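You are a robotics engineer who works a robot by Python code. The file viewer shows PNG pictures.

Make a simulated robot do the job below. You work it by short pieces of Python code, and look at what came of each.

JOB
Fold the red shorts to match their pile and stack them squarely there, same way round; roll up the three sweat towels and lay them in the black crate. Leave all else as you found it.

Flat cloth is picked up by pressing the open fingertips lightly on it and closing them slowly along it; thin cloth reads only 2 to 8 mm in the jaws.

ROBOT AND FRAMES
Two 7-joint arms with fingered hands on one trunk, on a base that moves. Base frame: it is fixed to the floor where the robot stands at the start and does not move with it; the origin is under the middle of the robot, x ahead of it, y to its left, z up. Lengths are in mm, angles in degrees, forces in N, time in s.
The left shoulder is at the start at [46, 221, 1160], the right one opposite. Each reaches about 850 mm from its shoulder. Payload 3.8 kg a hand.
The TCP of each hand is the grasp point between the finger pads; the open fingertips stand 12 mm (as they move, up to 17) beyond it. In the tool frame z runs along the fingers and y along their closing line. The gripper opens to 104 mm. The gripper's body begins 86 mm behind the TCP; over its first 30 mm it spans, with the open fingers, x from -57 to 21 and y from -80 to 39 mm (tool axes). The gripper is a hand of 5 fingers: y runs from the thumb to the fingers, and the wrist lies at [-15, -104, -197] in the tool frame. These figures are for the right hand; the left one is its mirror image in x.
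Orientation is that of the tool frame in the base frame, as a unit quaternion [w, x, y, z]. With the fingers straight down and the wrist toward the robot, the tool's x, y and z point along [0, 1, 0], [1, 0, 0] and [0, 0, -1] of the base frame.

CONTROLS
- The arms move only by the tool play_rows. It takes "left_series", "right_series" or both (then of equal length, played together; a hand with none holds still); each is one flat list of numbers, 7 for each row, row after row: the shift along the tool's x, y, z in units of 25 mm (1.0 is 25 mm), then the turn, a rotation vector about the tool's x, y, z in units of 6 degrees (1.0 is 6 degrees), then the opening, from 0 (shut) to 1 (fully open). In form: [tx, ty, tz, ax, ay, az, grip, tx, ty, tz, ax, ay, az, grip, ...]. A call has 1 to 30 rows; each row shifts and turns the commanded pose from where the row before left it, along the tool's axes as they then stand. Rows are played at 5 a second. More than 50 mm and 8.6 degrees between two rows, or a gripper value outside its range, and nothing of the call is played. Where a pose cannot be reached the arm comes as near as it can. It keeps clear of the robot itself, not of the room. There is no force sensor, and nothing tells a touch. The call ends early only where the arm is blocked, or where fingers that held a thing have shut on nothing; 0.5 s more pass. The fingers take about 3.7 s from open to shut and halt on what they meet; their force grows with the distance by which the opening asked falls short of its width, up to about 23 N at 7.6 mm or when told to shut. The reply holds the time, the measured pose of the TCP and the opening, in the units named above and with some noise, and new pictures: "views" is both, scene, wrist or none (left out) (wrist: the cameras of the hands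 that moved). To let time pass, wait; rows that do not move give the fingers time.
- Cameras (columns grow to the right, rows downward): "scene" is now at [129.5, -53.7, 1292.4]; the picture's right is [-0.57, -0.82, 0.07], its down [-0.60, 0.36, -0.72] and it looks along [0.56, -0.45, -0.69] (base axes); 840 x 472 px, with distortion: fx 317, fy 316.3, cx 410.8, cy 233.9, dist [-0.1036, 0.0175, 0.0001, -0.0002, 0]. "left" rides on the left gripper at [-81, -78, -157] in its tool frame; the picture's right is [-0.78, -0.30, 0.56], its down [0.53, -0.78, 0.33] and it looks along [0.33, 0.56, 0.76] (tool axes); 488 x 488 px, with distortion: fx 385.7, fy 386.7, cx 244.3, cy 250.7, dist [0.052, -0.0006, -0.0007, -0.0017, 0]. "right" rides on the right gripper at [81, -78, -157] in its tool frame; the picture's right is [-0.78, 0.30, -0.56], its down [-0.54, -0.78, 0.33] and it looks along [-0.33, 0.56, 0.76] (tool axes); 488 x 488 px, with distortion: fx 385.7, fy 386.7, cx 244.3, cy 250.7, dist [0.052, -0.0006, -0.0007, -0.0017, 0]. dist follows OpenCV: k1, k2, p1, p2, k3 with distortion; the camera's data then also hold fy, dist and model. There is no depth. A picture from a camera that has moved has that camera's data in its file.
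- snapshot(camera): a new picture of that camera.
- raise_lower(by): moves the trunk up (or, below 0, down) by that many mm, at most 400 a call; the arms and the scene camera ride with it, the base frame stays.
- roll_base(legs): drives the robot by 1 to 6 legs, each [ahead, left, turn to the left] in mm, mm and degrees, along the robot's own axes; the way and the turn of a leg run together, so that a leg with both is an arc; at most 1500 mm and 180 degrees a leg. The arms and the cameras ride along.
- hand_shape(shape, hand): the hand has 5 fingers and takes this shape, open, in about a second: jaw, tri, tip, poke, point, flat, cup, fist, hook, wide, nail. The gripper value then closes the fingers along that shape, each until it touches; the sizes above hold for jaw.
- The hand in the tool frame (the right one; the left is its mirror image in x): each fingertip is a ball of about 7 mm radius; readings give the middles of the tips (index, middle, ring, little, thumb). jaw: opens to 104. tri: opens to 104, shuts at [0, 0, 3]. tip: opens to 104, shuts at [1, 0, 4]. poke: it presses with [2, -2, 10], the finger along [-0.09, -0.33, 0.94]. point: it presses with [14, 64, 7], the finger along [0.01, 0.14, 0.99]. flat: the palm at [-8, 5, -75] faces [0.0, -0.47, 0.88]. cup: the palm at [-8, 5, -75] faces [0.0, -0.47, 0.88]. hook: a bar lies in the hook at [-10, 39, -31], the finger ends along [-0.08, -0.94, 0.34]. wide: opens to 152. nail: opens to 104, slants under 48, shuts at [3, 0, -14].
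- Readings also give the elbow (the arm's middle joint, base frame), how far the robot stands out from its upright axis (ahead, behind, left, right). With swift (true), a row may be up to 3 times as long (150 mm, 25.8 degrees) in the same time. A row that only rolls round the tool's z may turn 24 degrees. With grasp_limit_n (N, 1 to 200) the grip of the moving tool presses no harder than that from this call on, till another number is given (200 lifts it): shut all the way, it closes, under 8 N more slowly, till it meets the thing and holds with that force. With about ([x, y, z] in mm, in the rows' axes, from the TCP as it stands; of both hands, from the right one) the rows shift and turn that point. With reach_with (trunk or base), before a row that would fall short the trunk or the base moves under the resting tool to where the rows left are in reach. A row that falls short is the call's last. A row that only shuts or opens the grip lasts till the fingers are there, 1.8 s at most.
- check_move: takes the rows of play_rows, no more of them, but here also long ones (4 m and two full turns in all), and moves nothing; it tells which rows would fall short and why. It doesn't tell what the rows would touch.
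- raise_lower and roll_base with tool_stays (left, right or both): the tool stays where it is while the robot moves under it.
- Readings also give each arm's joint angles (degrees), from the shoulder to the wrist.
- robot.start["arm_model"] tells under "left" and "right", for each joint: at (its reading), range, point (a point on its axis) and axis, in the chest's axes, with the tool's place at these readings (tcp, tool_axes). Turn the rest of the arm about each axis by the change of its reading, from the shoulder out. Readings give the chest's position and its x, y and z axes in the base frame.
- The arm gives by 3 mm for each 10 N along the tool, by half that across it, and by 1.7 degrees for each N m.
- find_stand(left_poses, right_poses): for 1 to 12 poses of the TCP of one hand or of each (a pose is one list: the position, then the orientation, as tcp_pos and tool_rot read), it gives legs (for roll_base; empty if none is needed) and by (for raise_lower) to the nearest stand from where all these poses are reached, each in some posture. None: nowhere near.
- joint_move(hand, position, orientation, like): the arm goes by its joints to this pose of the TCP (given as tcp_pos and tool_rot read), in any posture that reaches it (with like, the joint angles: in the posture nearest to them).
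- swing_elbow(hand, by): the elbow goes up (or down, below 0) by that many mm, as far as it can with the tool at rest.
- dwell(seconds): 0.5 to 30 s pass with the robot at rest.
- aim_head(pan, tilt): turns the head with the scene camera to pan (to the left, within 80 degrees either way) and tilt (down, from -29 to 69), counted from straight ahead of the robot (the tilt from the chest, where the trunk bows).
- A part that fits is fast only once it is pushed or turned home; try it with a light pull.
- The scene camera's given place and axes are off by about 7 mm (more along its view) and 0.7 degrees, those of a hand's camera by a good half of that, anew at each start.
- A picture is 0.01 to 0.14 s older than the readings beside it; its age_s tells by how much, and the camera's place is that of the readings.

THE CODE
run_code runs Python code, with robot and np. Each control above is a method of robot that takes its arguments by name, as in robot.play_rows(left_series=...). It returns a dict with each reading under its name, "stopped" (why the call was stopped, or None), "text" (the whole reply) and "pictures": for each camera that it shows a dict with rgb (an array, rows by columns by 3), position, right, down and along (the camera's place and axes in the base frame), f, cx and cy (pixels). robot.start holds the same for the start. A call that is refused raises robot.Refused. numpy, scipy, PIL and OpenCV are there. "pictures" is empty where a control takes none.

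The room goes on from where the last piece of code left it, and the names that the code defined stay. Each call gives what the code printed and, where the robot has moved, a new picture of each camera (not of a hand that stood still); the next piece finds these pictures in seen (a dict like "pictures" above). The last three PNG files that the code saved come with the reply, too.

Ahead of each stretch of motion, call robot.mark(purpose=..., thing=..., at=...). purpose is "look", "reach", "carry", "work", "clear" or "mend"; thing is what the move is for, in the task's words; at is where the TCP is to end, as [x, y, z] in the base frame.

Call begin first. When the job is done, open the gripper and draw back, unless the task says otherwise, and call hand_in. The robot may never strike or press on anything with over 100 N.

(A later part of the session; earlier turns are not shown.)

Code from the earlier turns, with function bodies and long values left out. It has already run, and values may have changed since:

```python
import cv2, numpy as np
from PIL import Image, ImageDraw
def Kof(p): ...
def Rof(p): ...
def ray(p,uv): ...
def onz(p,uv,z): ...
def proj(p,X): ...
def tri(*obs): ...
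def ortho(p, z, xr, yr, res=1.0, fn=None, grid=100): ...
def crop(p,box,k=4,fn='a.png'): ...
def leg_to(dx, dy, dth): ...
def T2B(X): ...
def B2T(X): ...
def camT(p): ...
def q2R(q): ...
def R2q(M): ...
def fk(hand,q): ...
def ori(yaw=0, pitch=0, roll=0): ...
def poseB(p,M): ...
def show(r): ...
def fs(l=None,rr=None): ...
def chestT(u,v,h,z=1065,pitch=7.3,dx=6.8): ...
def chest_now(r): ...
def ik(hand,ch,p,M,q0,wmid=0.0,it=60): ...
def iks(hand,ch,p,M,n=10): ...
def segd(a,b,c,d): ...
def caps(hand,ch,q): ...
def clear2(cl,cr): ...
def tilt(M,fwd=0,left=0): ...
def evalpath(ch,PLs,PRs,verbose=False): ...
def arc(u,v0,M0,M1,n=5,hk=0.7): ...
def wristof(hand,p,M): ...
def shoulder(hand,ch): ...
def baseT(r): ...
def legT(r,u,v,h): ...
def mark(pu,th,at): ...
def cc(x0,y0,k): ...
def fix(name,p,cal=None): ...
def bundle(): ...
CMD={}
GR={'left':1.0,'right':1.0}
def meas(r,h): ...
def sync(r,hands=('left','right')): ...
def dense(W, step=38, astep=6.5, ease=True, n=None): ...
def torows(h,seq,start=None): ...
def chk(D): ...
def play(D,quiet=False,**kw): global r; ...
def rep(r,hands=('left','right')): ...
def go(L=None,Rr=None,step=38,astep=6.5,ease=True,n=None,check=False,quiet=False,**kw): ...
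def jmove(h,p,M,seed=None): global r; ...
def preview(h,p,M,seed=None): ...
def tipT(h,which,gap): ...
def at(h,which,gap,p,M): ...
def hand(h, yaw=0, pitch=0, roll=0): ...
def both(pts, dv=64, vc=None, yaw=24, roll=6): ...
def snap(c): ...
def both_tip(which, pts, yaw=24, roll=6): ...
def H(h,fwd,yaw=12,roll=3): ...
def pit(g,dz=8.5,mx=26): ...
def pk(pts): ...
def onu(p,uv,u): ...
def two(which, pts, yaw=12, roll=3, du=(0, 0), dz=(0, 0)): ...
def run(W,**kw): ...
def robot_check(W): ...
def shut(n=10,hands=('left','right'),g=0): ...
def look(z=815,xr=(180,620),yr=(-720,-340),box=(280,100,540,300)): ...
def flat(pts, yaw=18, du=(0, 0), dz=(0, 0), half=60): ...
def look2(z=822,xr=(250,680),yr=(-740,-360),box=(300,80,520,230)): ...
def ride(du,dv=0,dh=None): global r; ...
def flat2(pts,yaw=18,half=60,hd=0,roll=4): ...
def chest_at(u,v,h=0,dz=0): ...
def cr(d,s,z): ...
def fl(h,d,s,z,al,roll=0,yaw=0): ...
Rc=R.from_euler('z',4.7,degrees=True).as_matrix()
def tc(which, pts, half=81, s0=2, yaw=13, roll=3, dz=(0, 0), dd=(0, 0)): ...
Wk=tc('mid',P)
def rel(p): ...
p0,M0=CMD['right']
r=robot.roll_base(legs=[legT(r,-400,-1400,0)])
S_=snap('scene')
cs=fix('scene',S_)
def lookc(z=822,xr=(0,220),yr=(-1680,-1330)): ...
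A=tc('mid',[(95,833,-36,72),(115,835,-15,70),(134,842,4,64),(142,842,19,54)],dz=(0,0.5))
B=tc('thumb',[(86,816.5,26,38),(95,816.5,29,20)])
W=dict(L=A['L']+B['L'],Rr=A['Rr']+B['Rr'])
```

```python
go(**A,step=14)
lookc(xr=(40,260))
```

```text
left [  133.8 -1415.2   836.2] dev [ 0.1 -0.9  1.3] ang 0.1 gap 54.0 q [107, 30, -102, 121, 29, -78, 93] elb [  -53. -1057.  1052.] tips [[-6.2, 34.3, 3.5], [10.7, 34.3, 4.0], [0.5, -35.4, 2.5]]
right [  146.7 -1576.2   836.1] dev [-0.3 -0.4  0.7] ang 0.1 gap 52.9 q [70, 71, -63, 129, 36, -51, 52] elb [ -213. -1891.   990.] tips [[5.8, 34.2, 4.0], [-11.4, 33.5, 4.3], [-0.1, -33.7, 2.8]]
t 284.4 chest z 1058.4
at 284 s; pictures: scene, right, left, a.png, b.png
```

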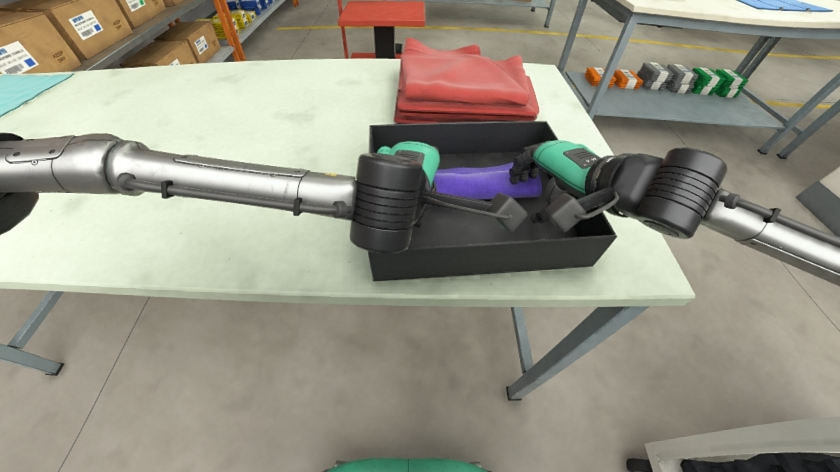

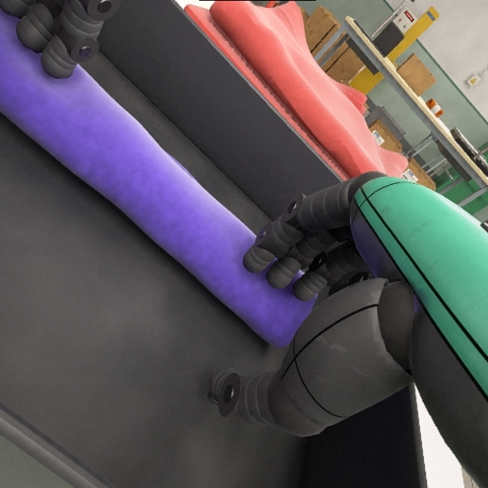

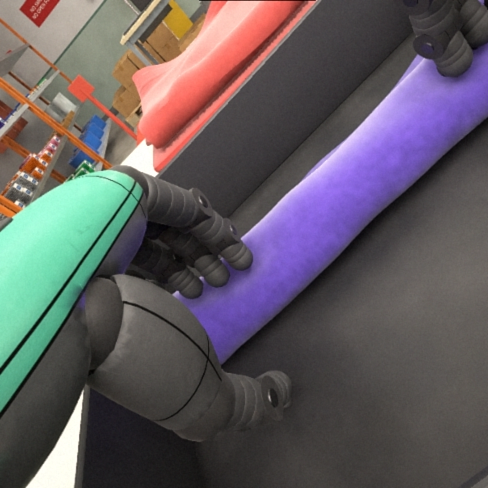

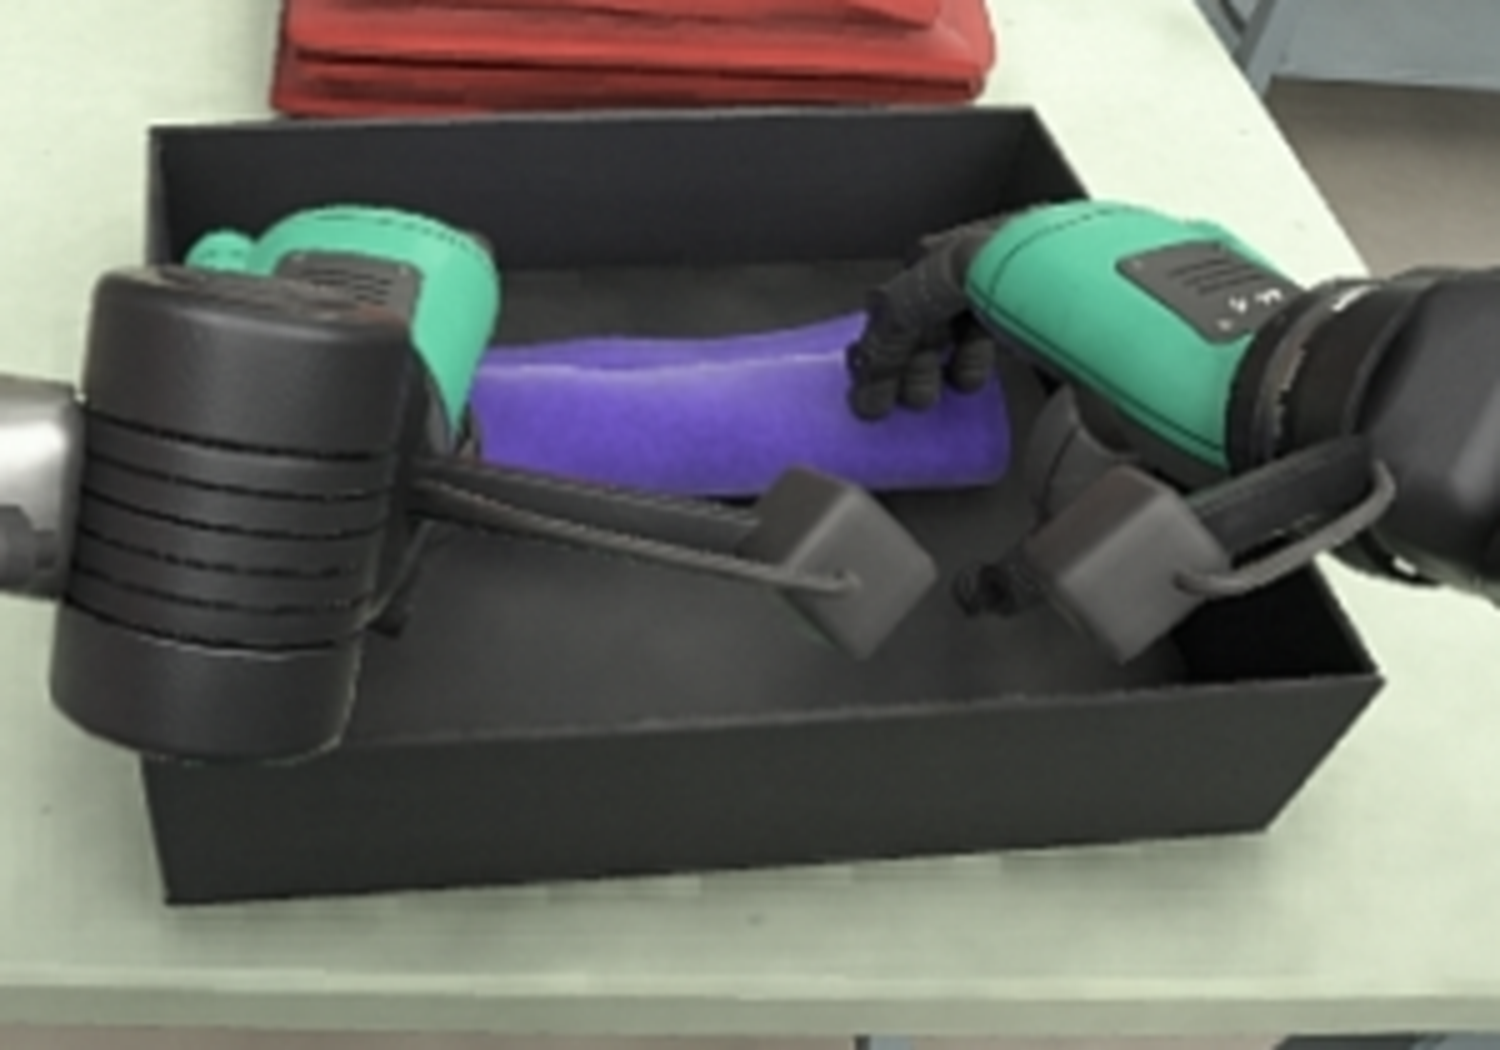

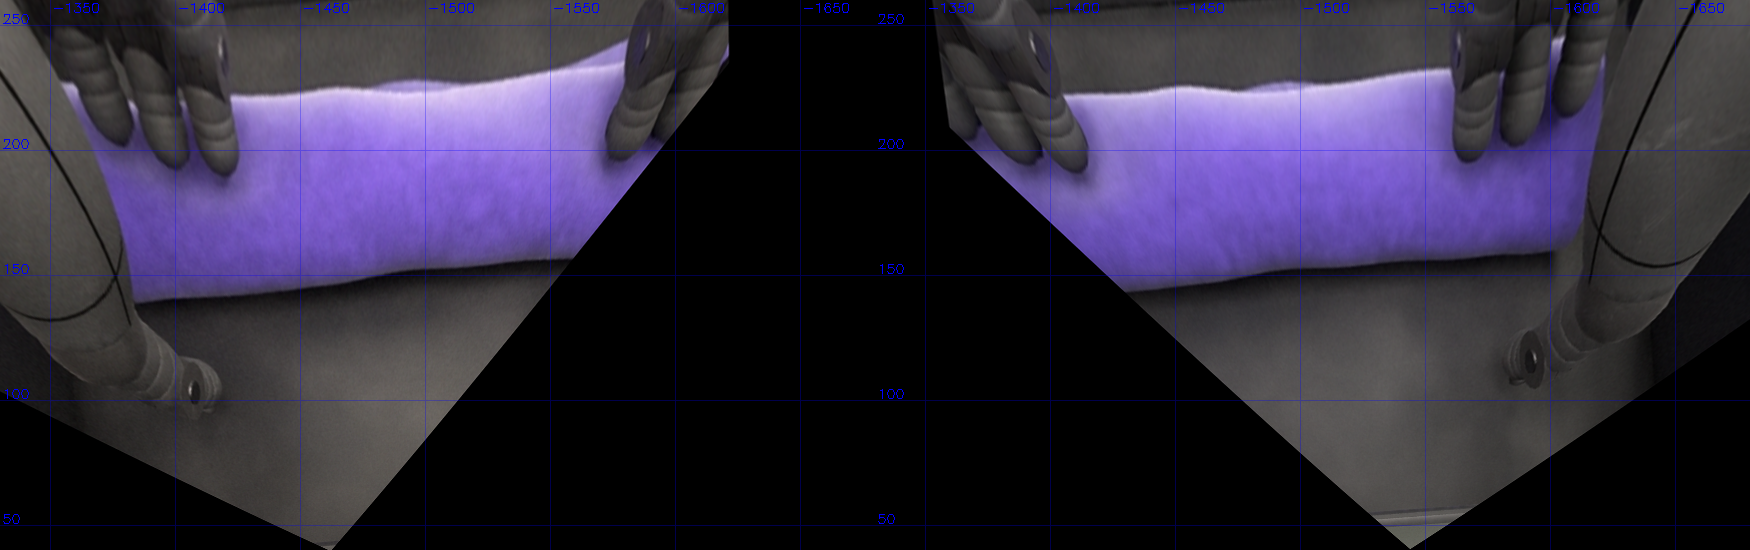

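```python
cs=fix('scene',snap('scene')); print('tail',rel(onz(cs,(472,167.5),811)),'near',rel(onz(cs,(472,198.5),816)))
B=tc('thumb',[(84,823,25,54),(110,817,29,54),(119,816.5,29,38),(127,816.5,29,20)])
mark('mend','purple sweat towel roll',B['Rr'][-1][0])
if robot_check(B): go(**B,step=18)
lookc(xr=(40,280))
```

```text
tail [209. -21. 811.] near [128.  -4. 816.]
left [  163.8 -1412.2   828.9] dev [-1.  -0.3  1.6] ang 0.1 gap 19.1 q [106, 29, -107, 118, 15, -78, 97] elb [  -50. -1063.  1042.] tips [[-5.9, 18.5, 4.0], [10.7, 17.0, 4.1], [-1.0, -13.1, 1.1]]
right [  176.8 -1572.9   830.1] dev [-1.3  0.4  2.8] ang 0.5 gap 19.1 q [66, 69, -66, 126, 16, -44, 62] elb [ -210. -1887.   976.] tips [[6.2, 16.6, 4.2], [-11.3, 16.6, 4.6], [0.5, -18.3, 3.3]]
t 287.2 chest z 1057.5
at 287 s; pictures: scene, right, left, a.png, b.png
```

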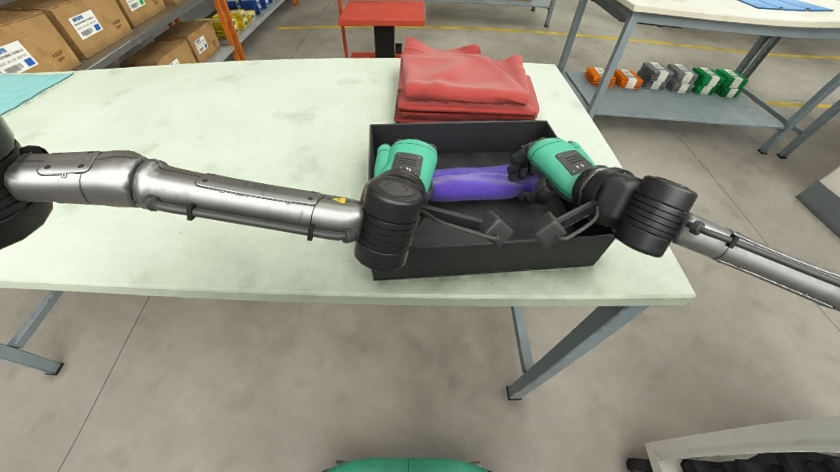

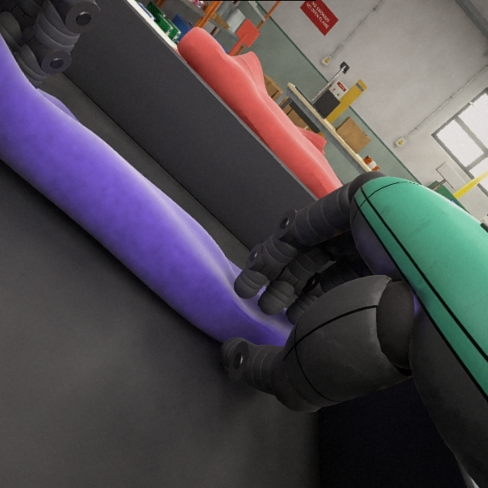

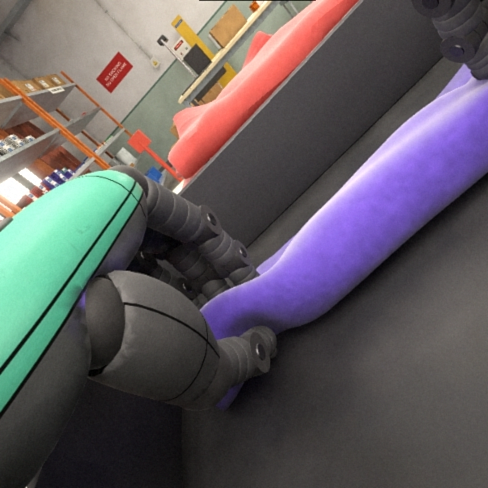

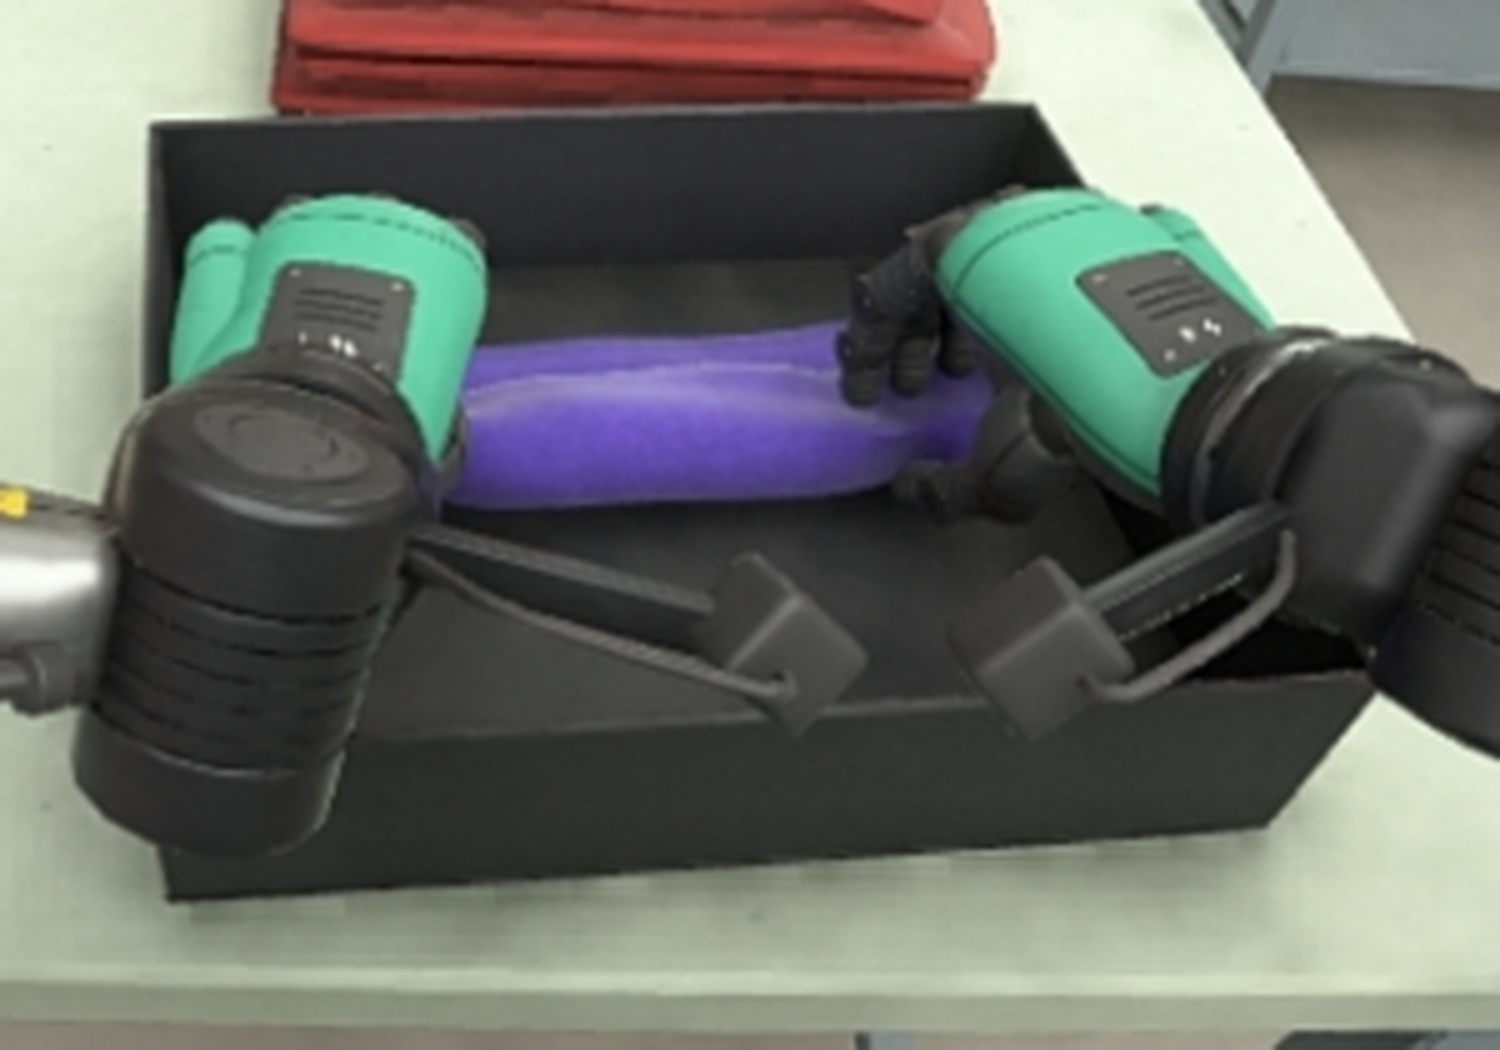

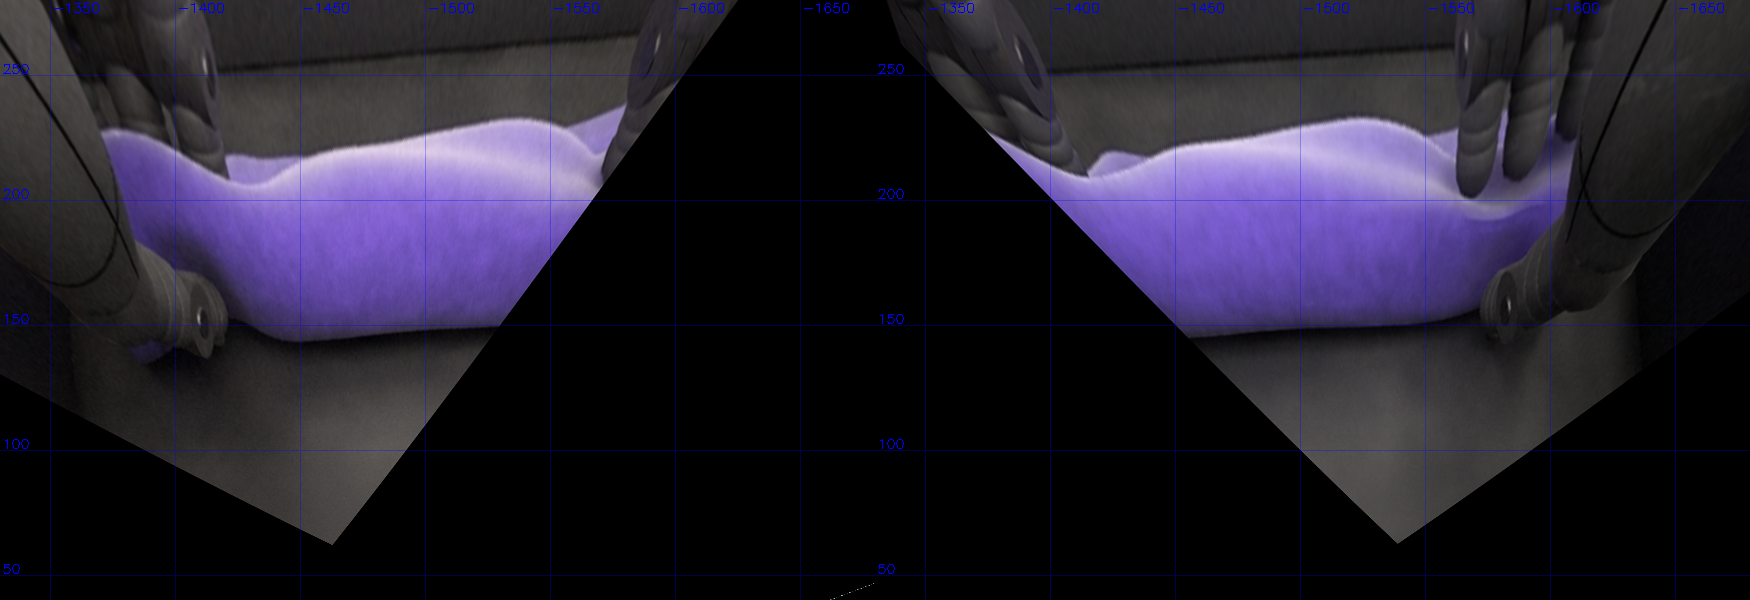

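```python
B=tc('tcp',[(141,830,28,15),(140,838,5,15),(132,841,-22,15),(118,841,-45,15)])
mark('mend','purple sweat towel roll',B['Rr'][-1][0])
if robot_check(B): go(**B,step=18)
lookc(xr=(40,280))
```

```text
left [  142.1 -1414.6   841.4] dev [-0.7 -0.9  0.4] ang 0.2 gap 11.9 q [103, 15, -86, 64, 100, -89, 46] elb [  -29. -1133.  1037.] tips [[-5.5, 15.0, 4.1], [10.5, 13.7, 3.7], [-1.2, -16.1, 4.3]]
right [  155.9 -1574.7   843.4] dev [-0.2  0.4  2.4] ang 0.3 gap 16.6 q [94, 34, -69, 68, 89, -102, 21] elb [  -62. -1761.  1005.] tips [[6.5, 13.7, 3.6], [-11.7, 13.5, 3.4], [0.6, -15.0, 3.4]]
t 290.6 chest z 1056.6
at 291 s; pictures: scene, right, left, a.png, b.png
```

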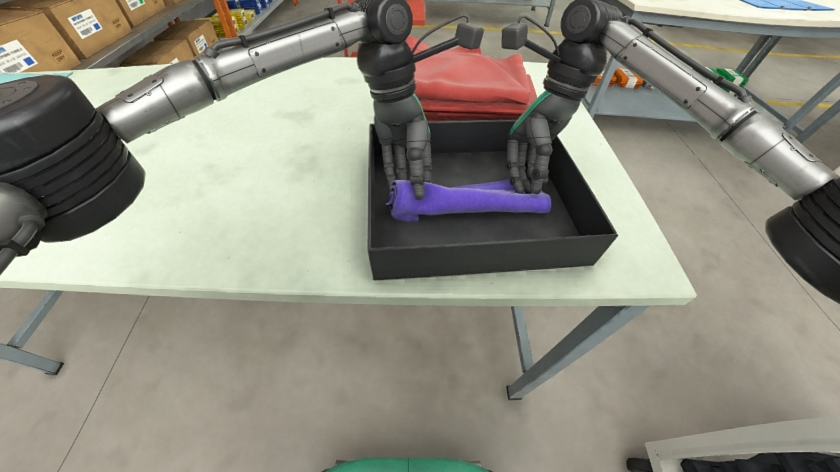

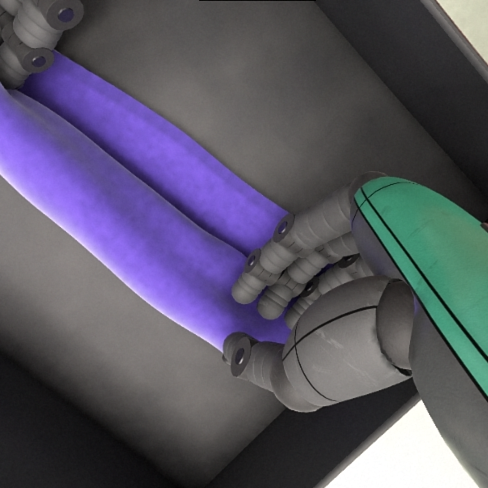

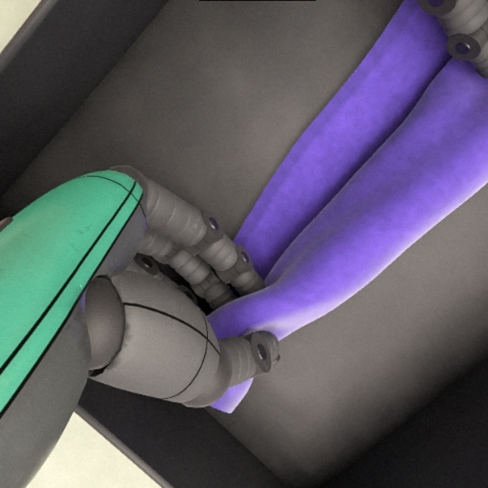

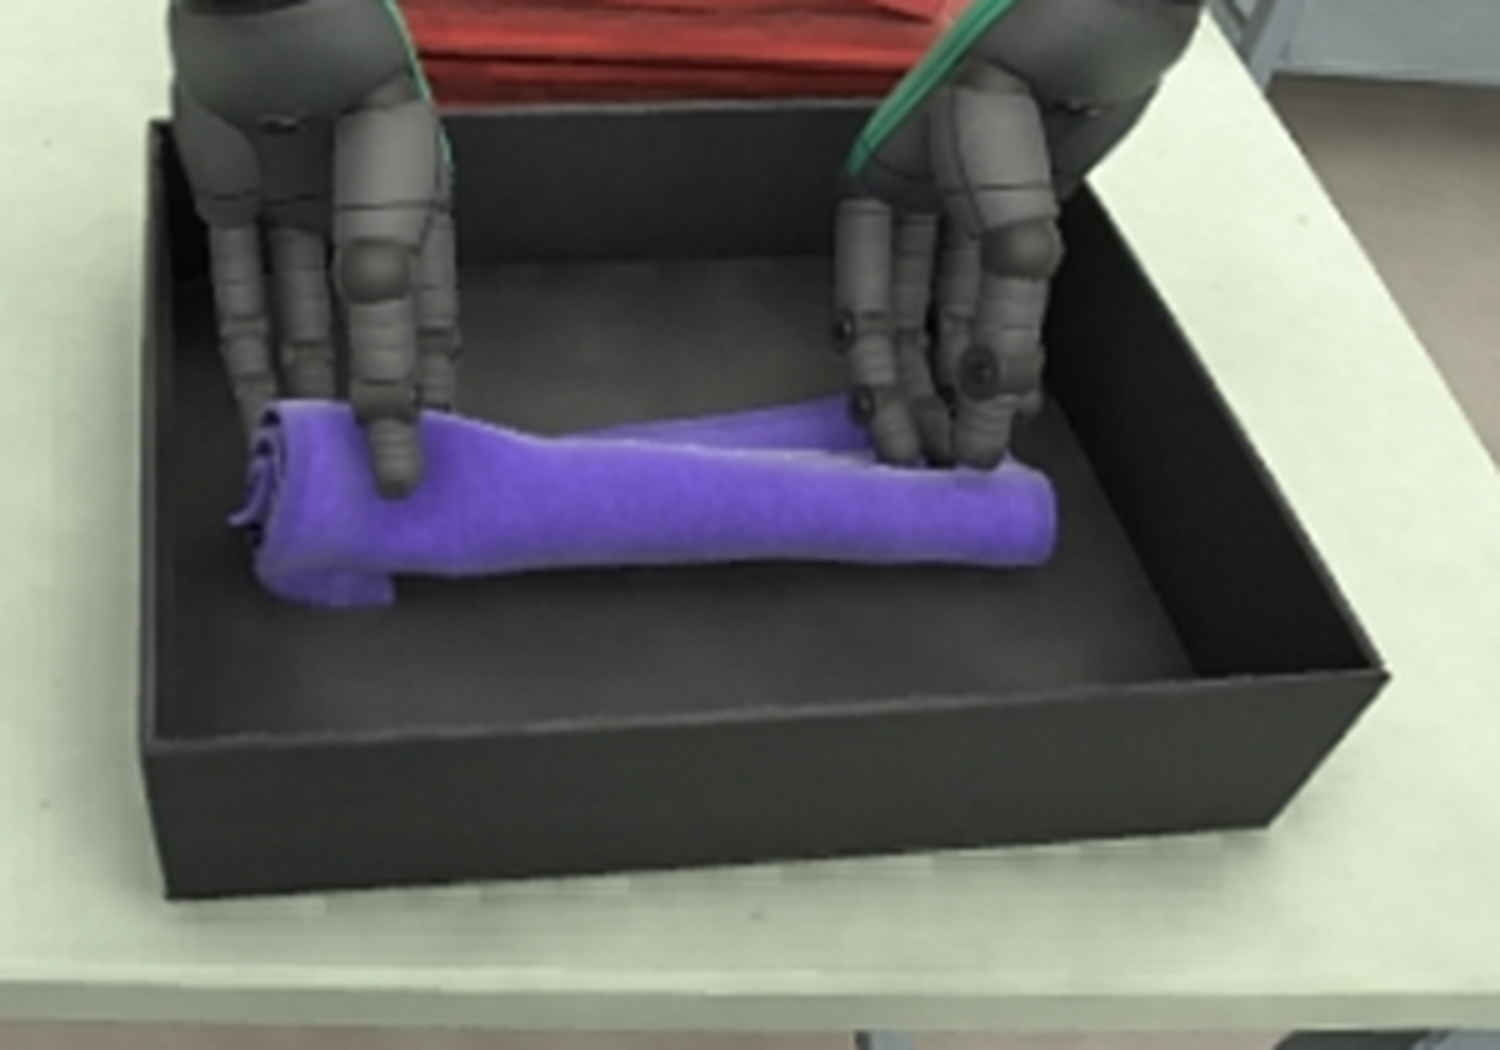

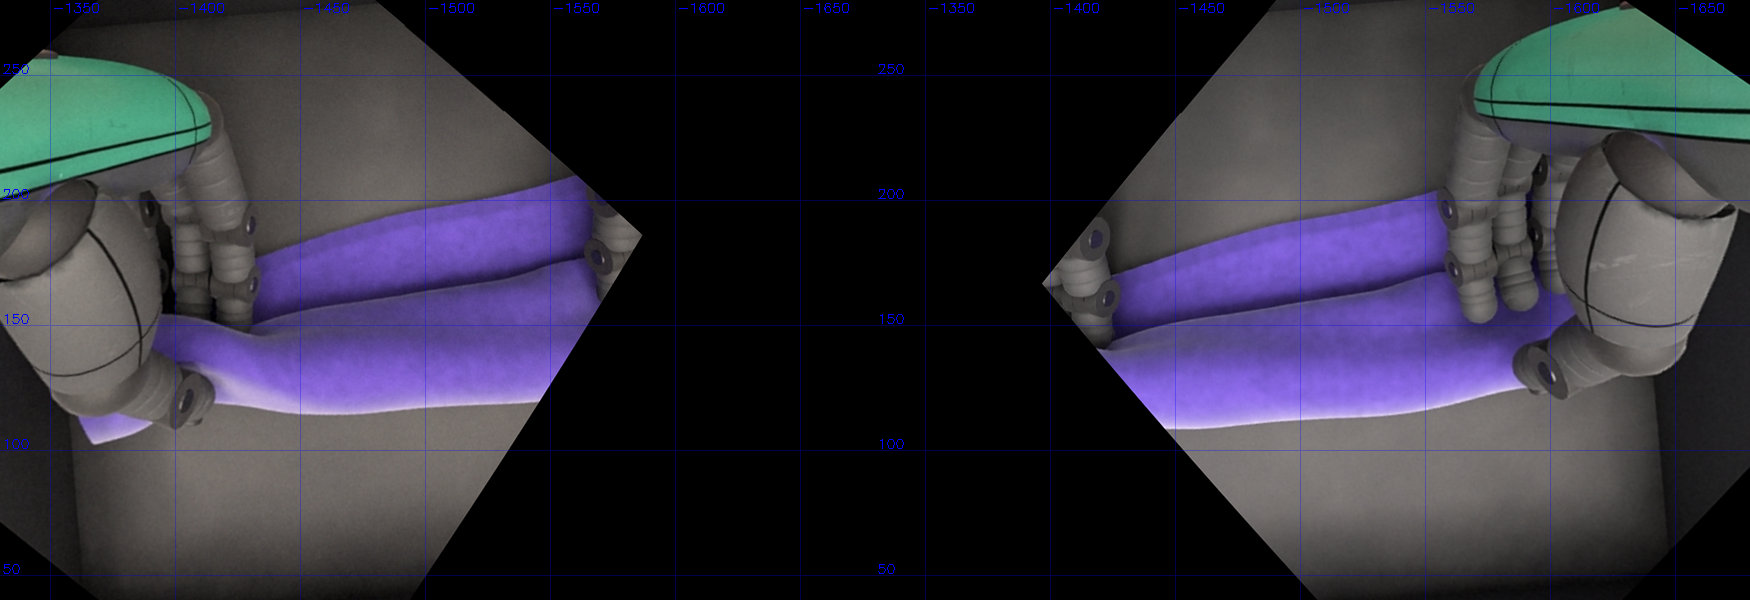

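```python
B=tc('tcp',[(127,850,-37,38),(128,858,-14,78)])
mark('mend','purple sweat towel roll',B['Rr'][-1][0])
if robot_check(B): go(**B,step=18)
lookc(z=815,xr=(40,280))
```

```text
left [  152.9 -1413.    858.3] dev [ 0.1 -0.2  0.3] ang 0.2 gap 78.8 q [110, 27, -91, 95, 76, -74, 65] elb [  -46. -1075.  1068.] tips [[-5.9, 46.1, 3.9], [10.9, 45.4, 4.8], [-0.3, -46.2, 2.8]]
right [  165.7 -1574.6   857.9] dev [-0.3 -0.3 -0.1] ang 0.3 gap 77.8 q [89, 52, -66, 101, 76, -80, 30] elb [ -121. -1836.  1003.] tips [[6.1, 45.6, 4.2], [-10.4, 45.3, 3.6], [-0.2, -46.9, 2.2]]
t 293.7 chest z 1058.3
at 294 s; pictures: scene, right, left, a.png, b.png
```

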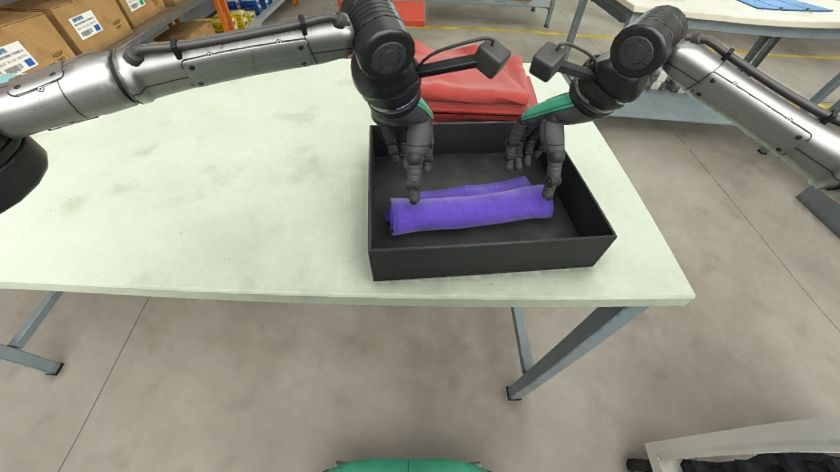

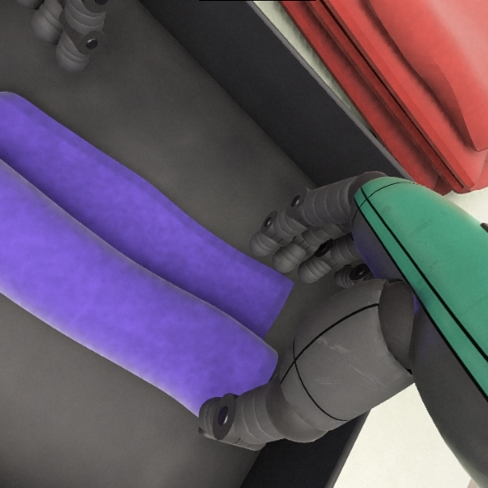

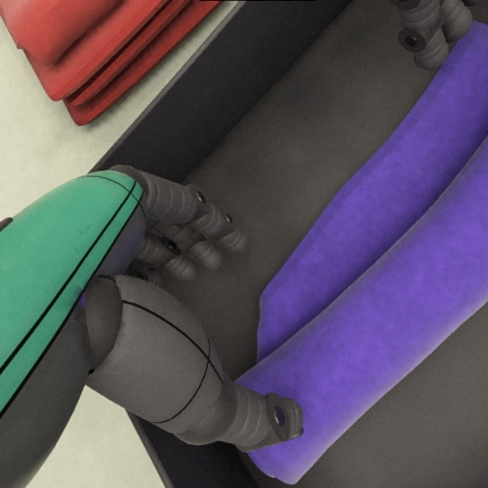

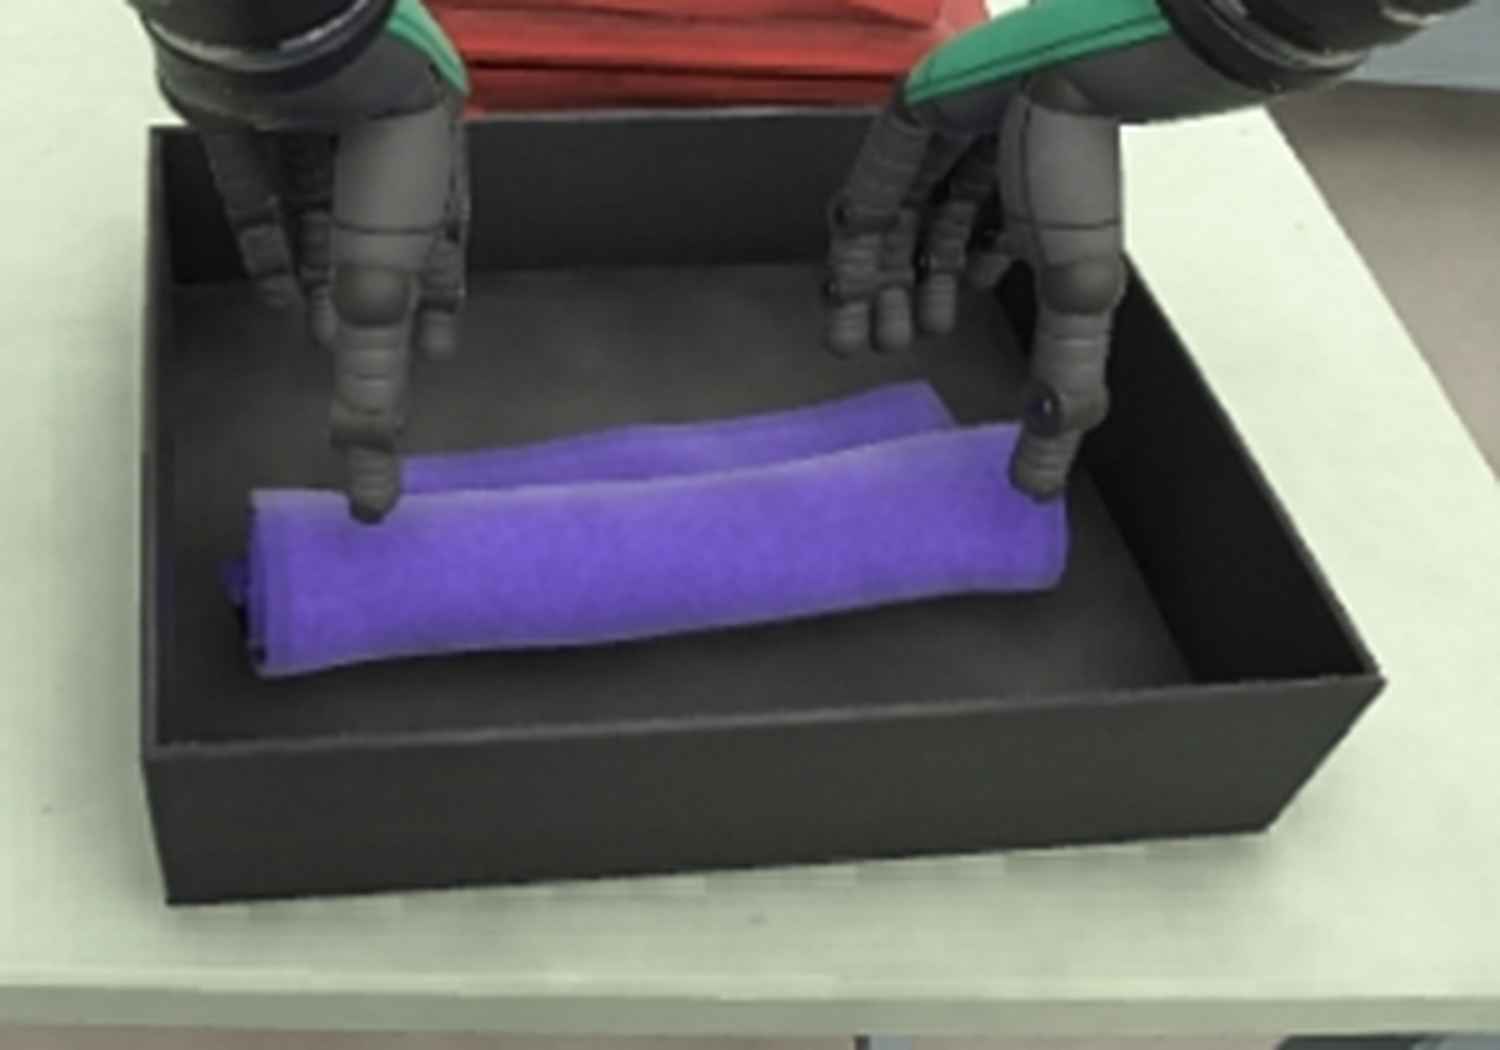

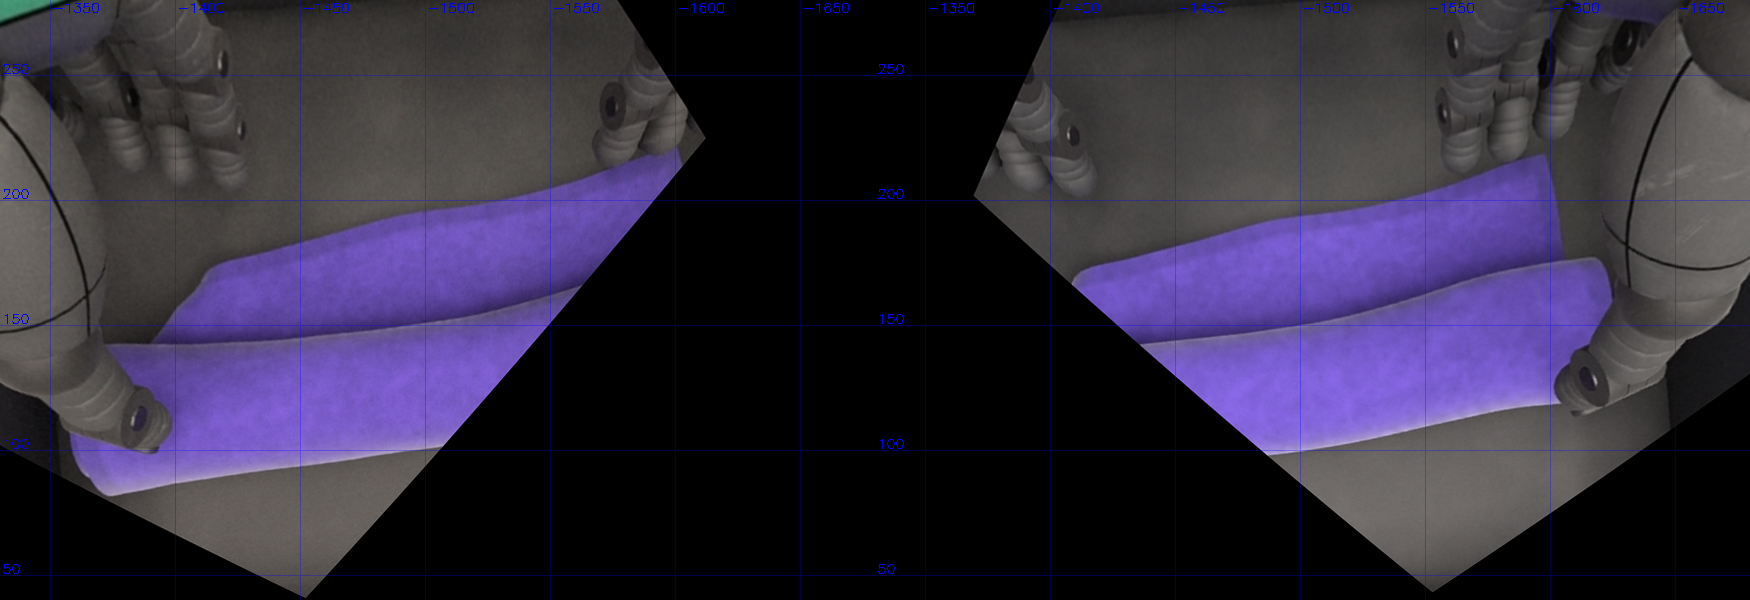

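```python
def tf(pts,off=(0,19),half=76,s0=-3,yaw=16):
    # pts: (thumb d, thumb z, finger d, finger z) for the left hand; the right is off[1] farther
    Q=[]
    for td,tz,fd,fz in pts:
        dist=np.hypot(fd-td,fz-tz); pit=np.degrees(np.arctan2(fz-tz,fd-td)); g=dist/np.cos(np.radians(yaw))-14
        Q.append((fd,fz,pit,g))
    return tc('mid',Q,half=half,s0=s0,yaw=yaw,dd=off)
A=tf([(48,856,150,842),(47,830,147,826),(50,821,146,818.5)])
B=tf([(66,822,146,818.5),(80,829,146,818.5),(96,842,146,818.5),(114,849,146,818.5)])
for (p,M,g) in A['L']+B['L']: print('tcp',rel(p),round(g),'thumb',rel(p+M@tipT('left','thumb',g)),'idx',rel(p+M@[-6,g/2+7,3.9]),'ring',rel(p+M@[28,g/2+8,0]))
mark('mend','purple sweat towel roll',B['Rr'][-1][0])
if robot_check(dict(L=A['L']+B['L'],Rr=A['Rr']+B['Rr'])):
    go(**A,step=18); go(**B,step=12)
lookc(z=820,xr=(40,280))
```

```text
tcp [ 99.  73. 853.] 93 thumb [ 47.  88. 857.] idx [148.  52. 843.] ring [158.  85. 843.]
tcp [ 97.  73. 832.] 90 thumb [ 46.  87. 831.] idx [145.  53. 827.] ring [155.  85. 828.]
tcp [ 97.  73. 824.] 86 thumb [ 49.  87. 822.] idx [144.  53. 819.] ring [154.  86. 821.]
tcp [106.  73. 824.] 69 thumb [ 65.  84. 823.] idx [144.  56. 819.] ring [154.  88. 821.]
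tcp [113.  73. 828.] 56 thumb [ 79.  82. 830.] idx [144.  57. 819.] ring [154.  90. 820.]
tcp [122.  73. 834.] 43 thumb [ 96.  81. 843.] idx [144.  59. 820.] ring [154.  92. 817.]
tcp [132.  73. 837.] 32 thumb [114.  79. 850.] idx [145.  61. 820.] ring [154.  93. 815.]
left [  123.1 -1425.8   824.2] dev [-0.1 -0.5  0.4] ang 0.2 gap 86.0 q [109, 29, -98, 111, 57, -70, 79] elb [  -50. -1062.  1060.] tips [[-5.8, 50.0, 4.1], [11.0, 48.8, 3.9], [-0.7, -48.9, 3.3]]
right [  154.2 -1575.    824.6] dev [-0.4  0.2  0.8] ang 0.2 gap 84.2 q [81, 61, -66, 114, 65, -64, 33] elb [ -163. -1866.   990.] tips [[6.4, 49.7, 3.8], [-10.8, 50.2, 3.7], [0.5, -48.7, 2.7]]
t 295.5 chest z 1057.1
left [  159.1 -1423.2   841.6] dev [ 1.2 -0.8  4.5] ang 0.6 gap 24.5 q [104, 12, -87, 58, 100, -88, 40] elb [  -27. -1150.  1041.] tips [[-5.8, 15.2, 2.5], [11.1, 17.3, 3.3], [-0.8, -10.5, -0.3]]
right [  188.2 -1572.7   838.1] dev [-1.1 -0.4  1. ] ang 0.4 gap 29.9 q [95, 27, -70, 55, 88, -100, 12] elb [  -48. -1731.  1011.] tips [[6.4, 22.6, 4.2], [-10.8, 22.3, 3.9], [-0.3, -23.2, 2.3]]
t 298.6 chest z 1057.9
at 299 s; pictures: scene, right, left, a.png, b.png
```

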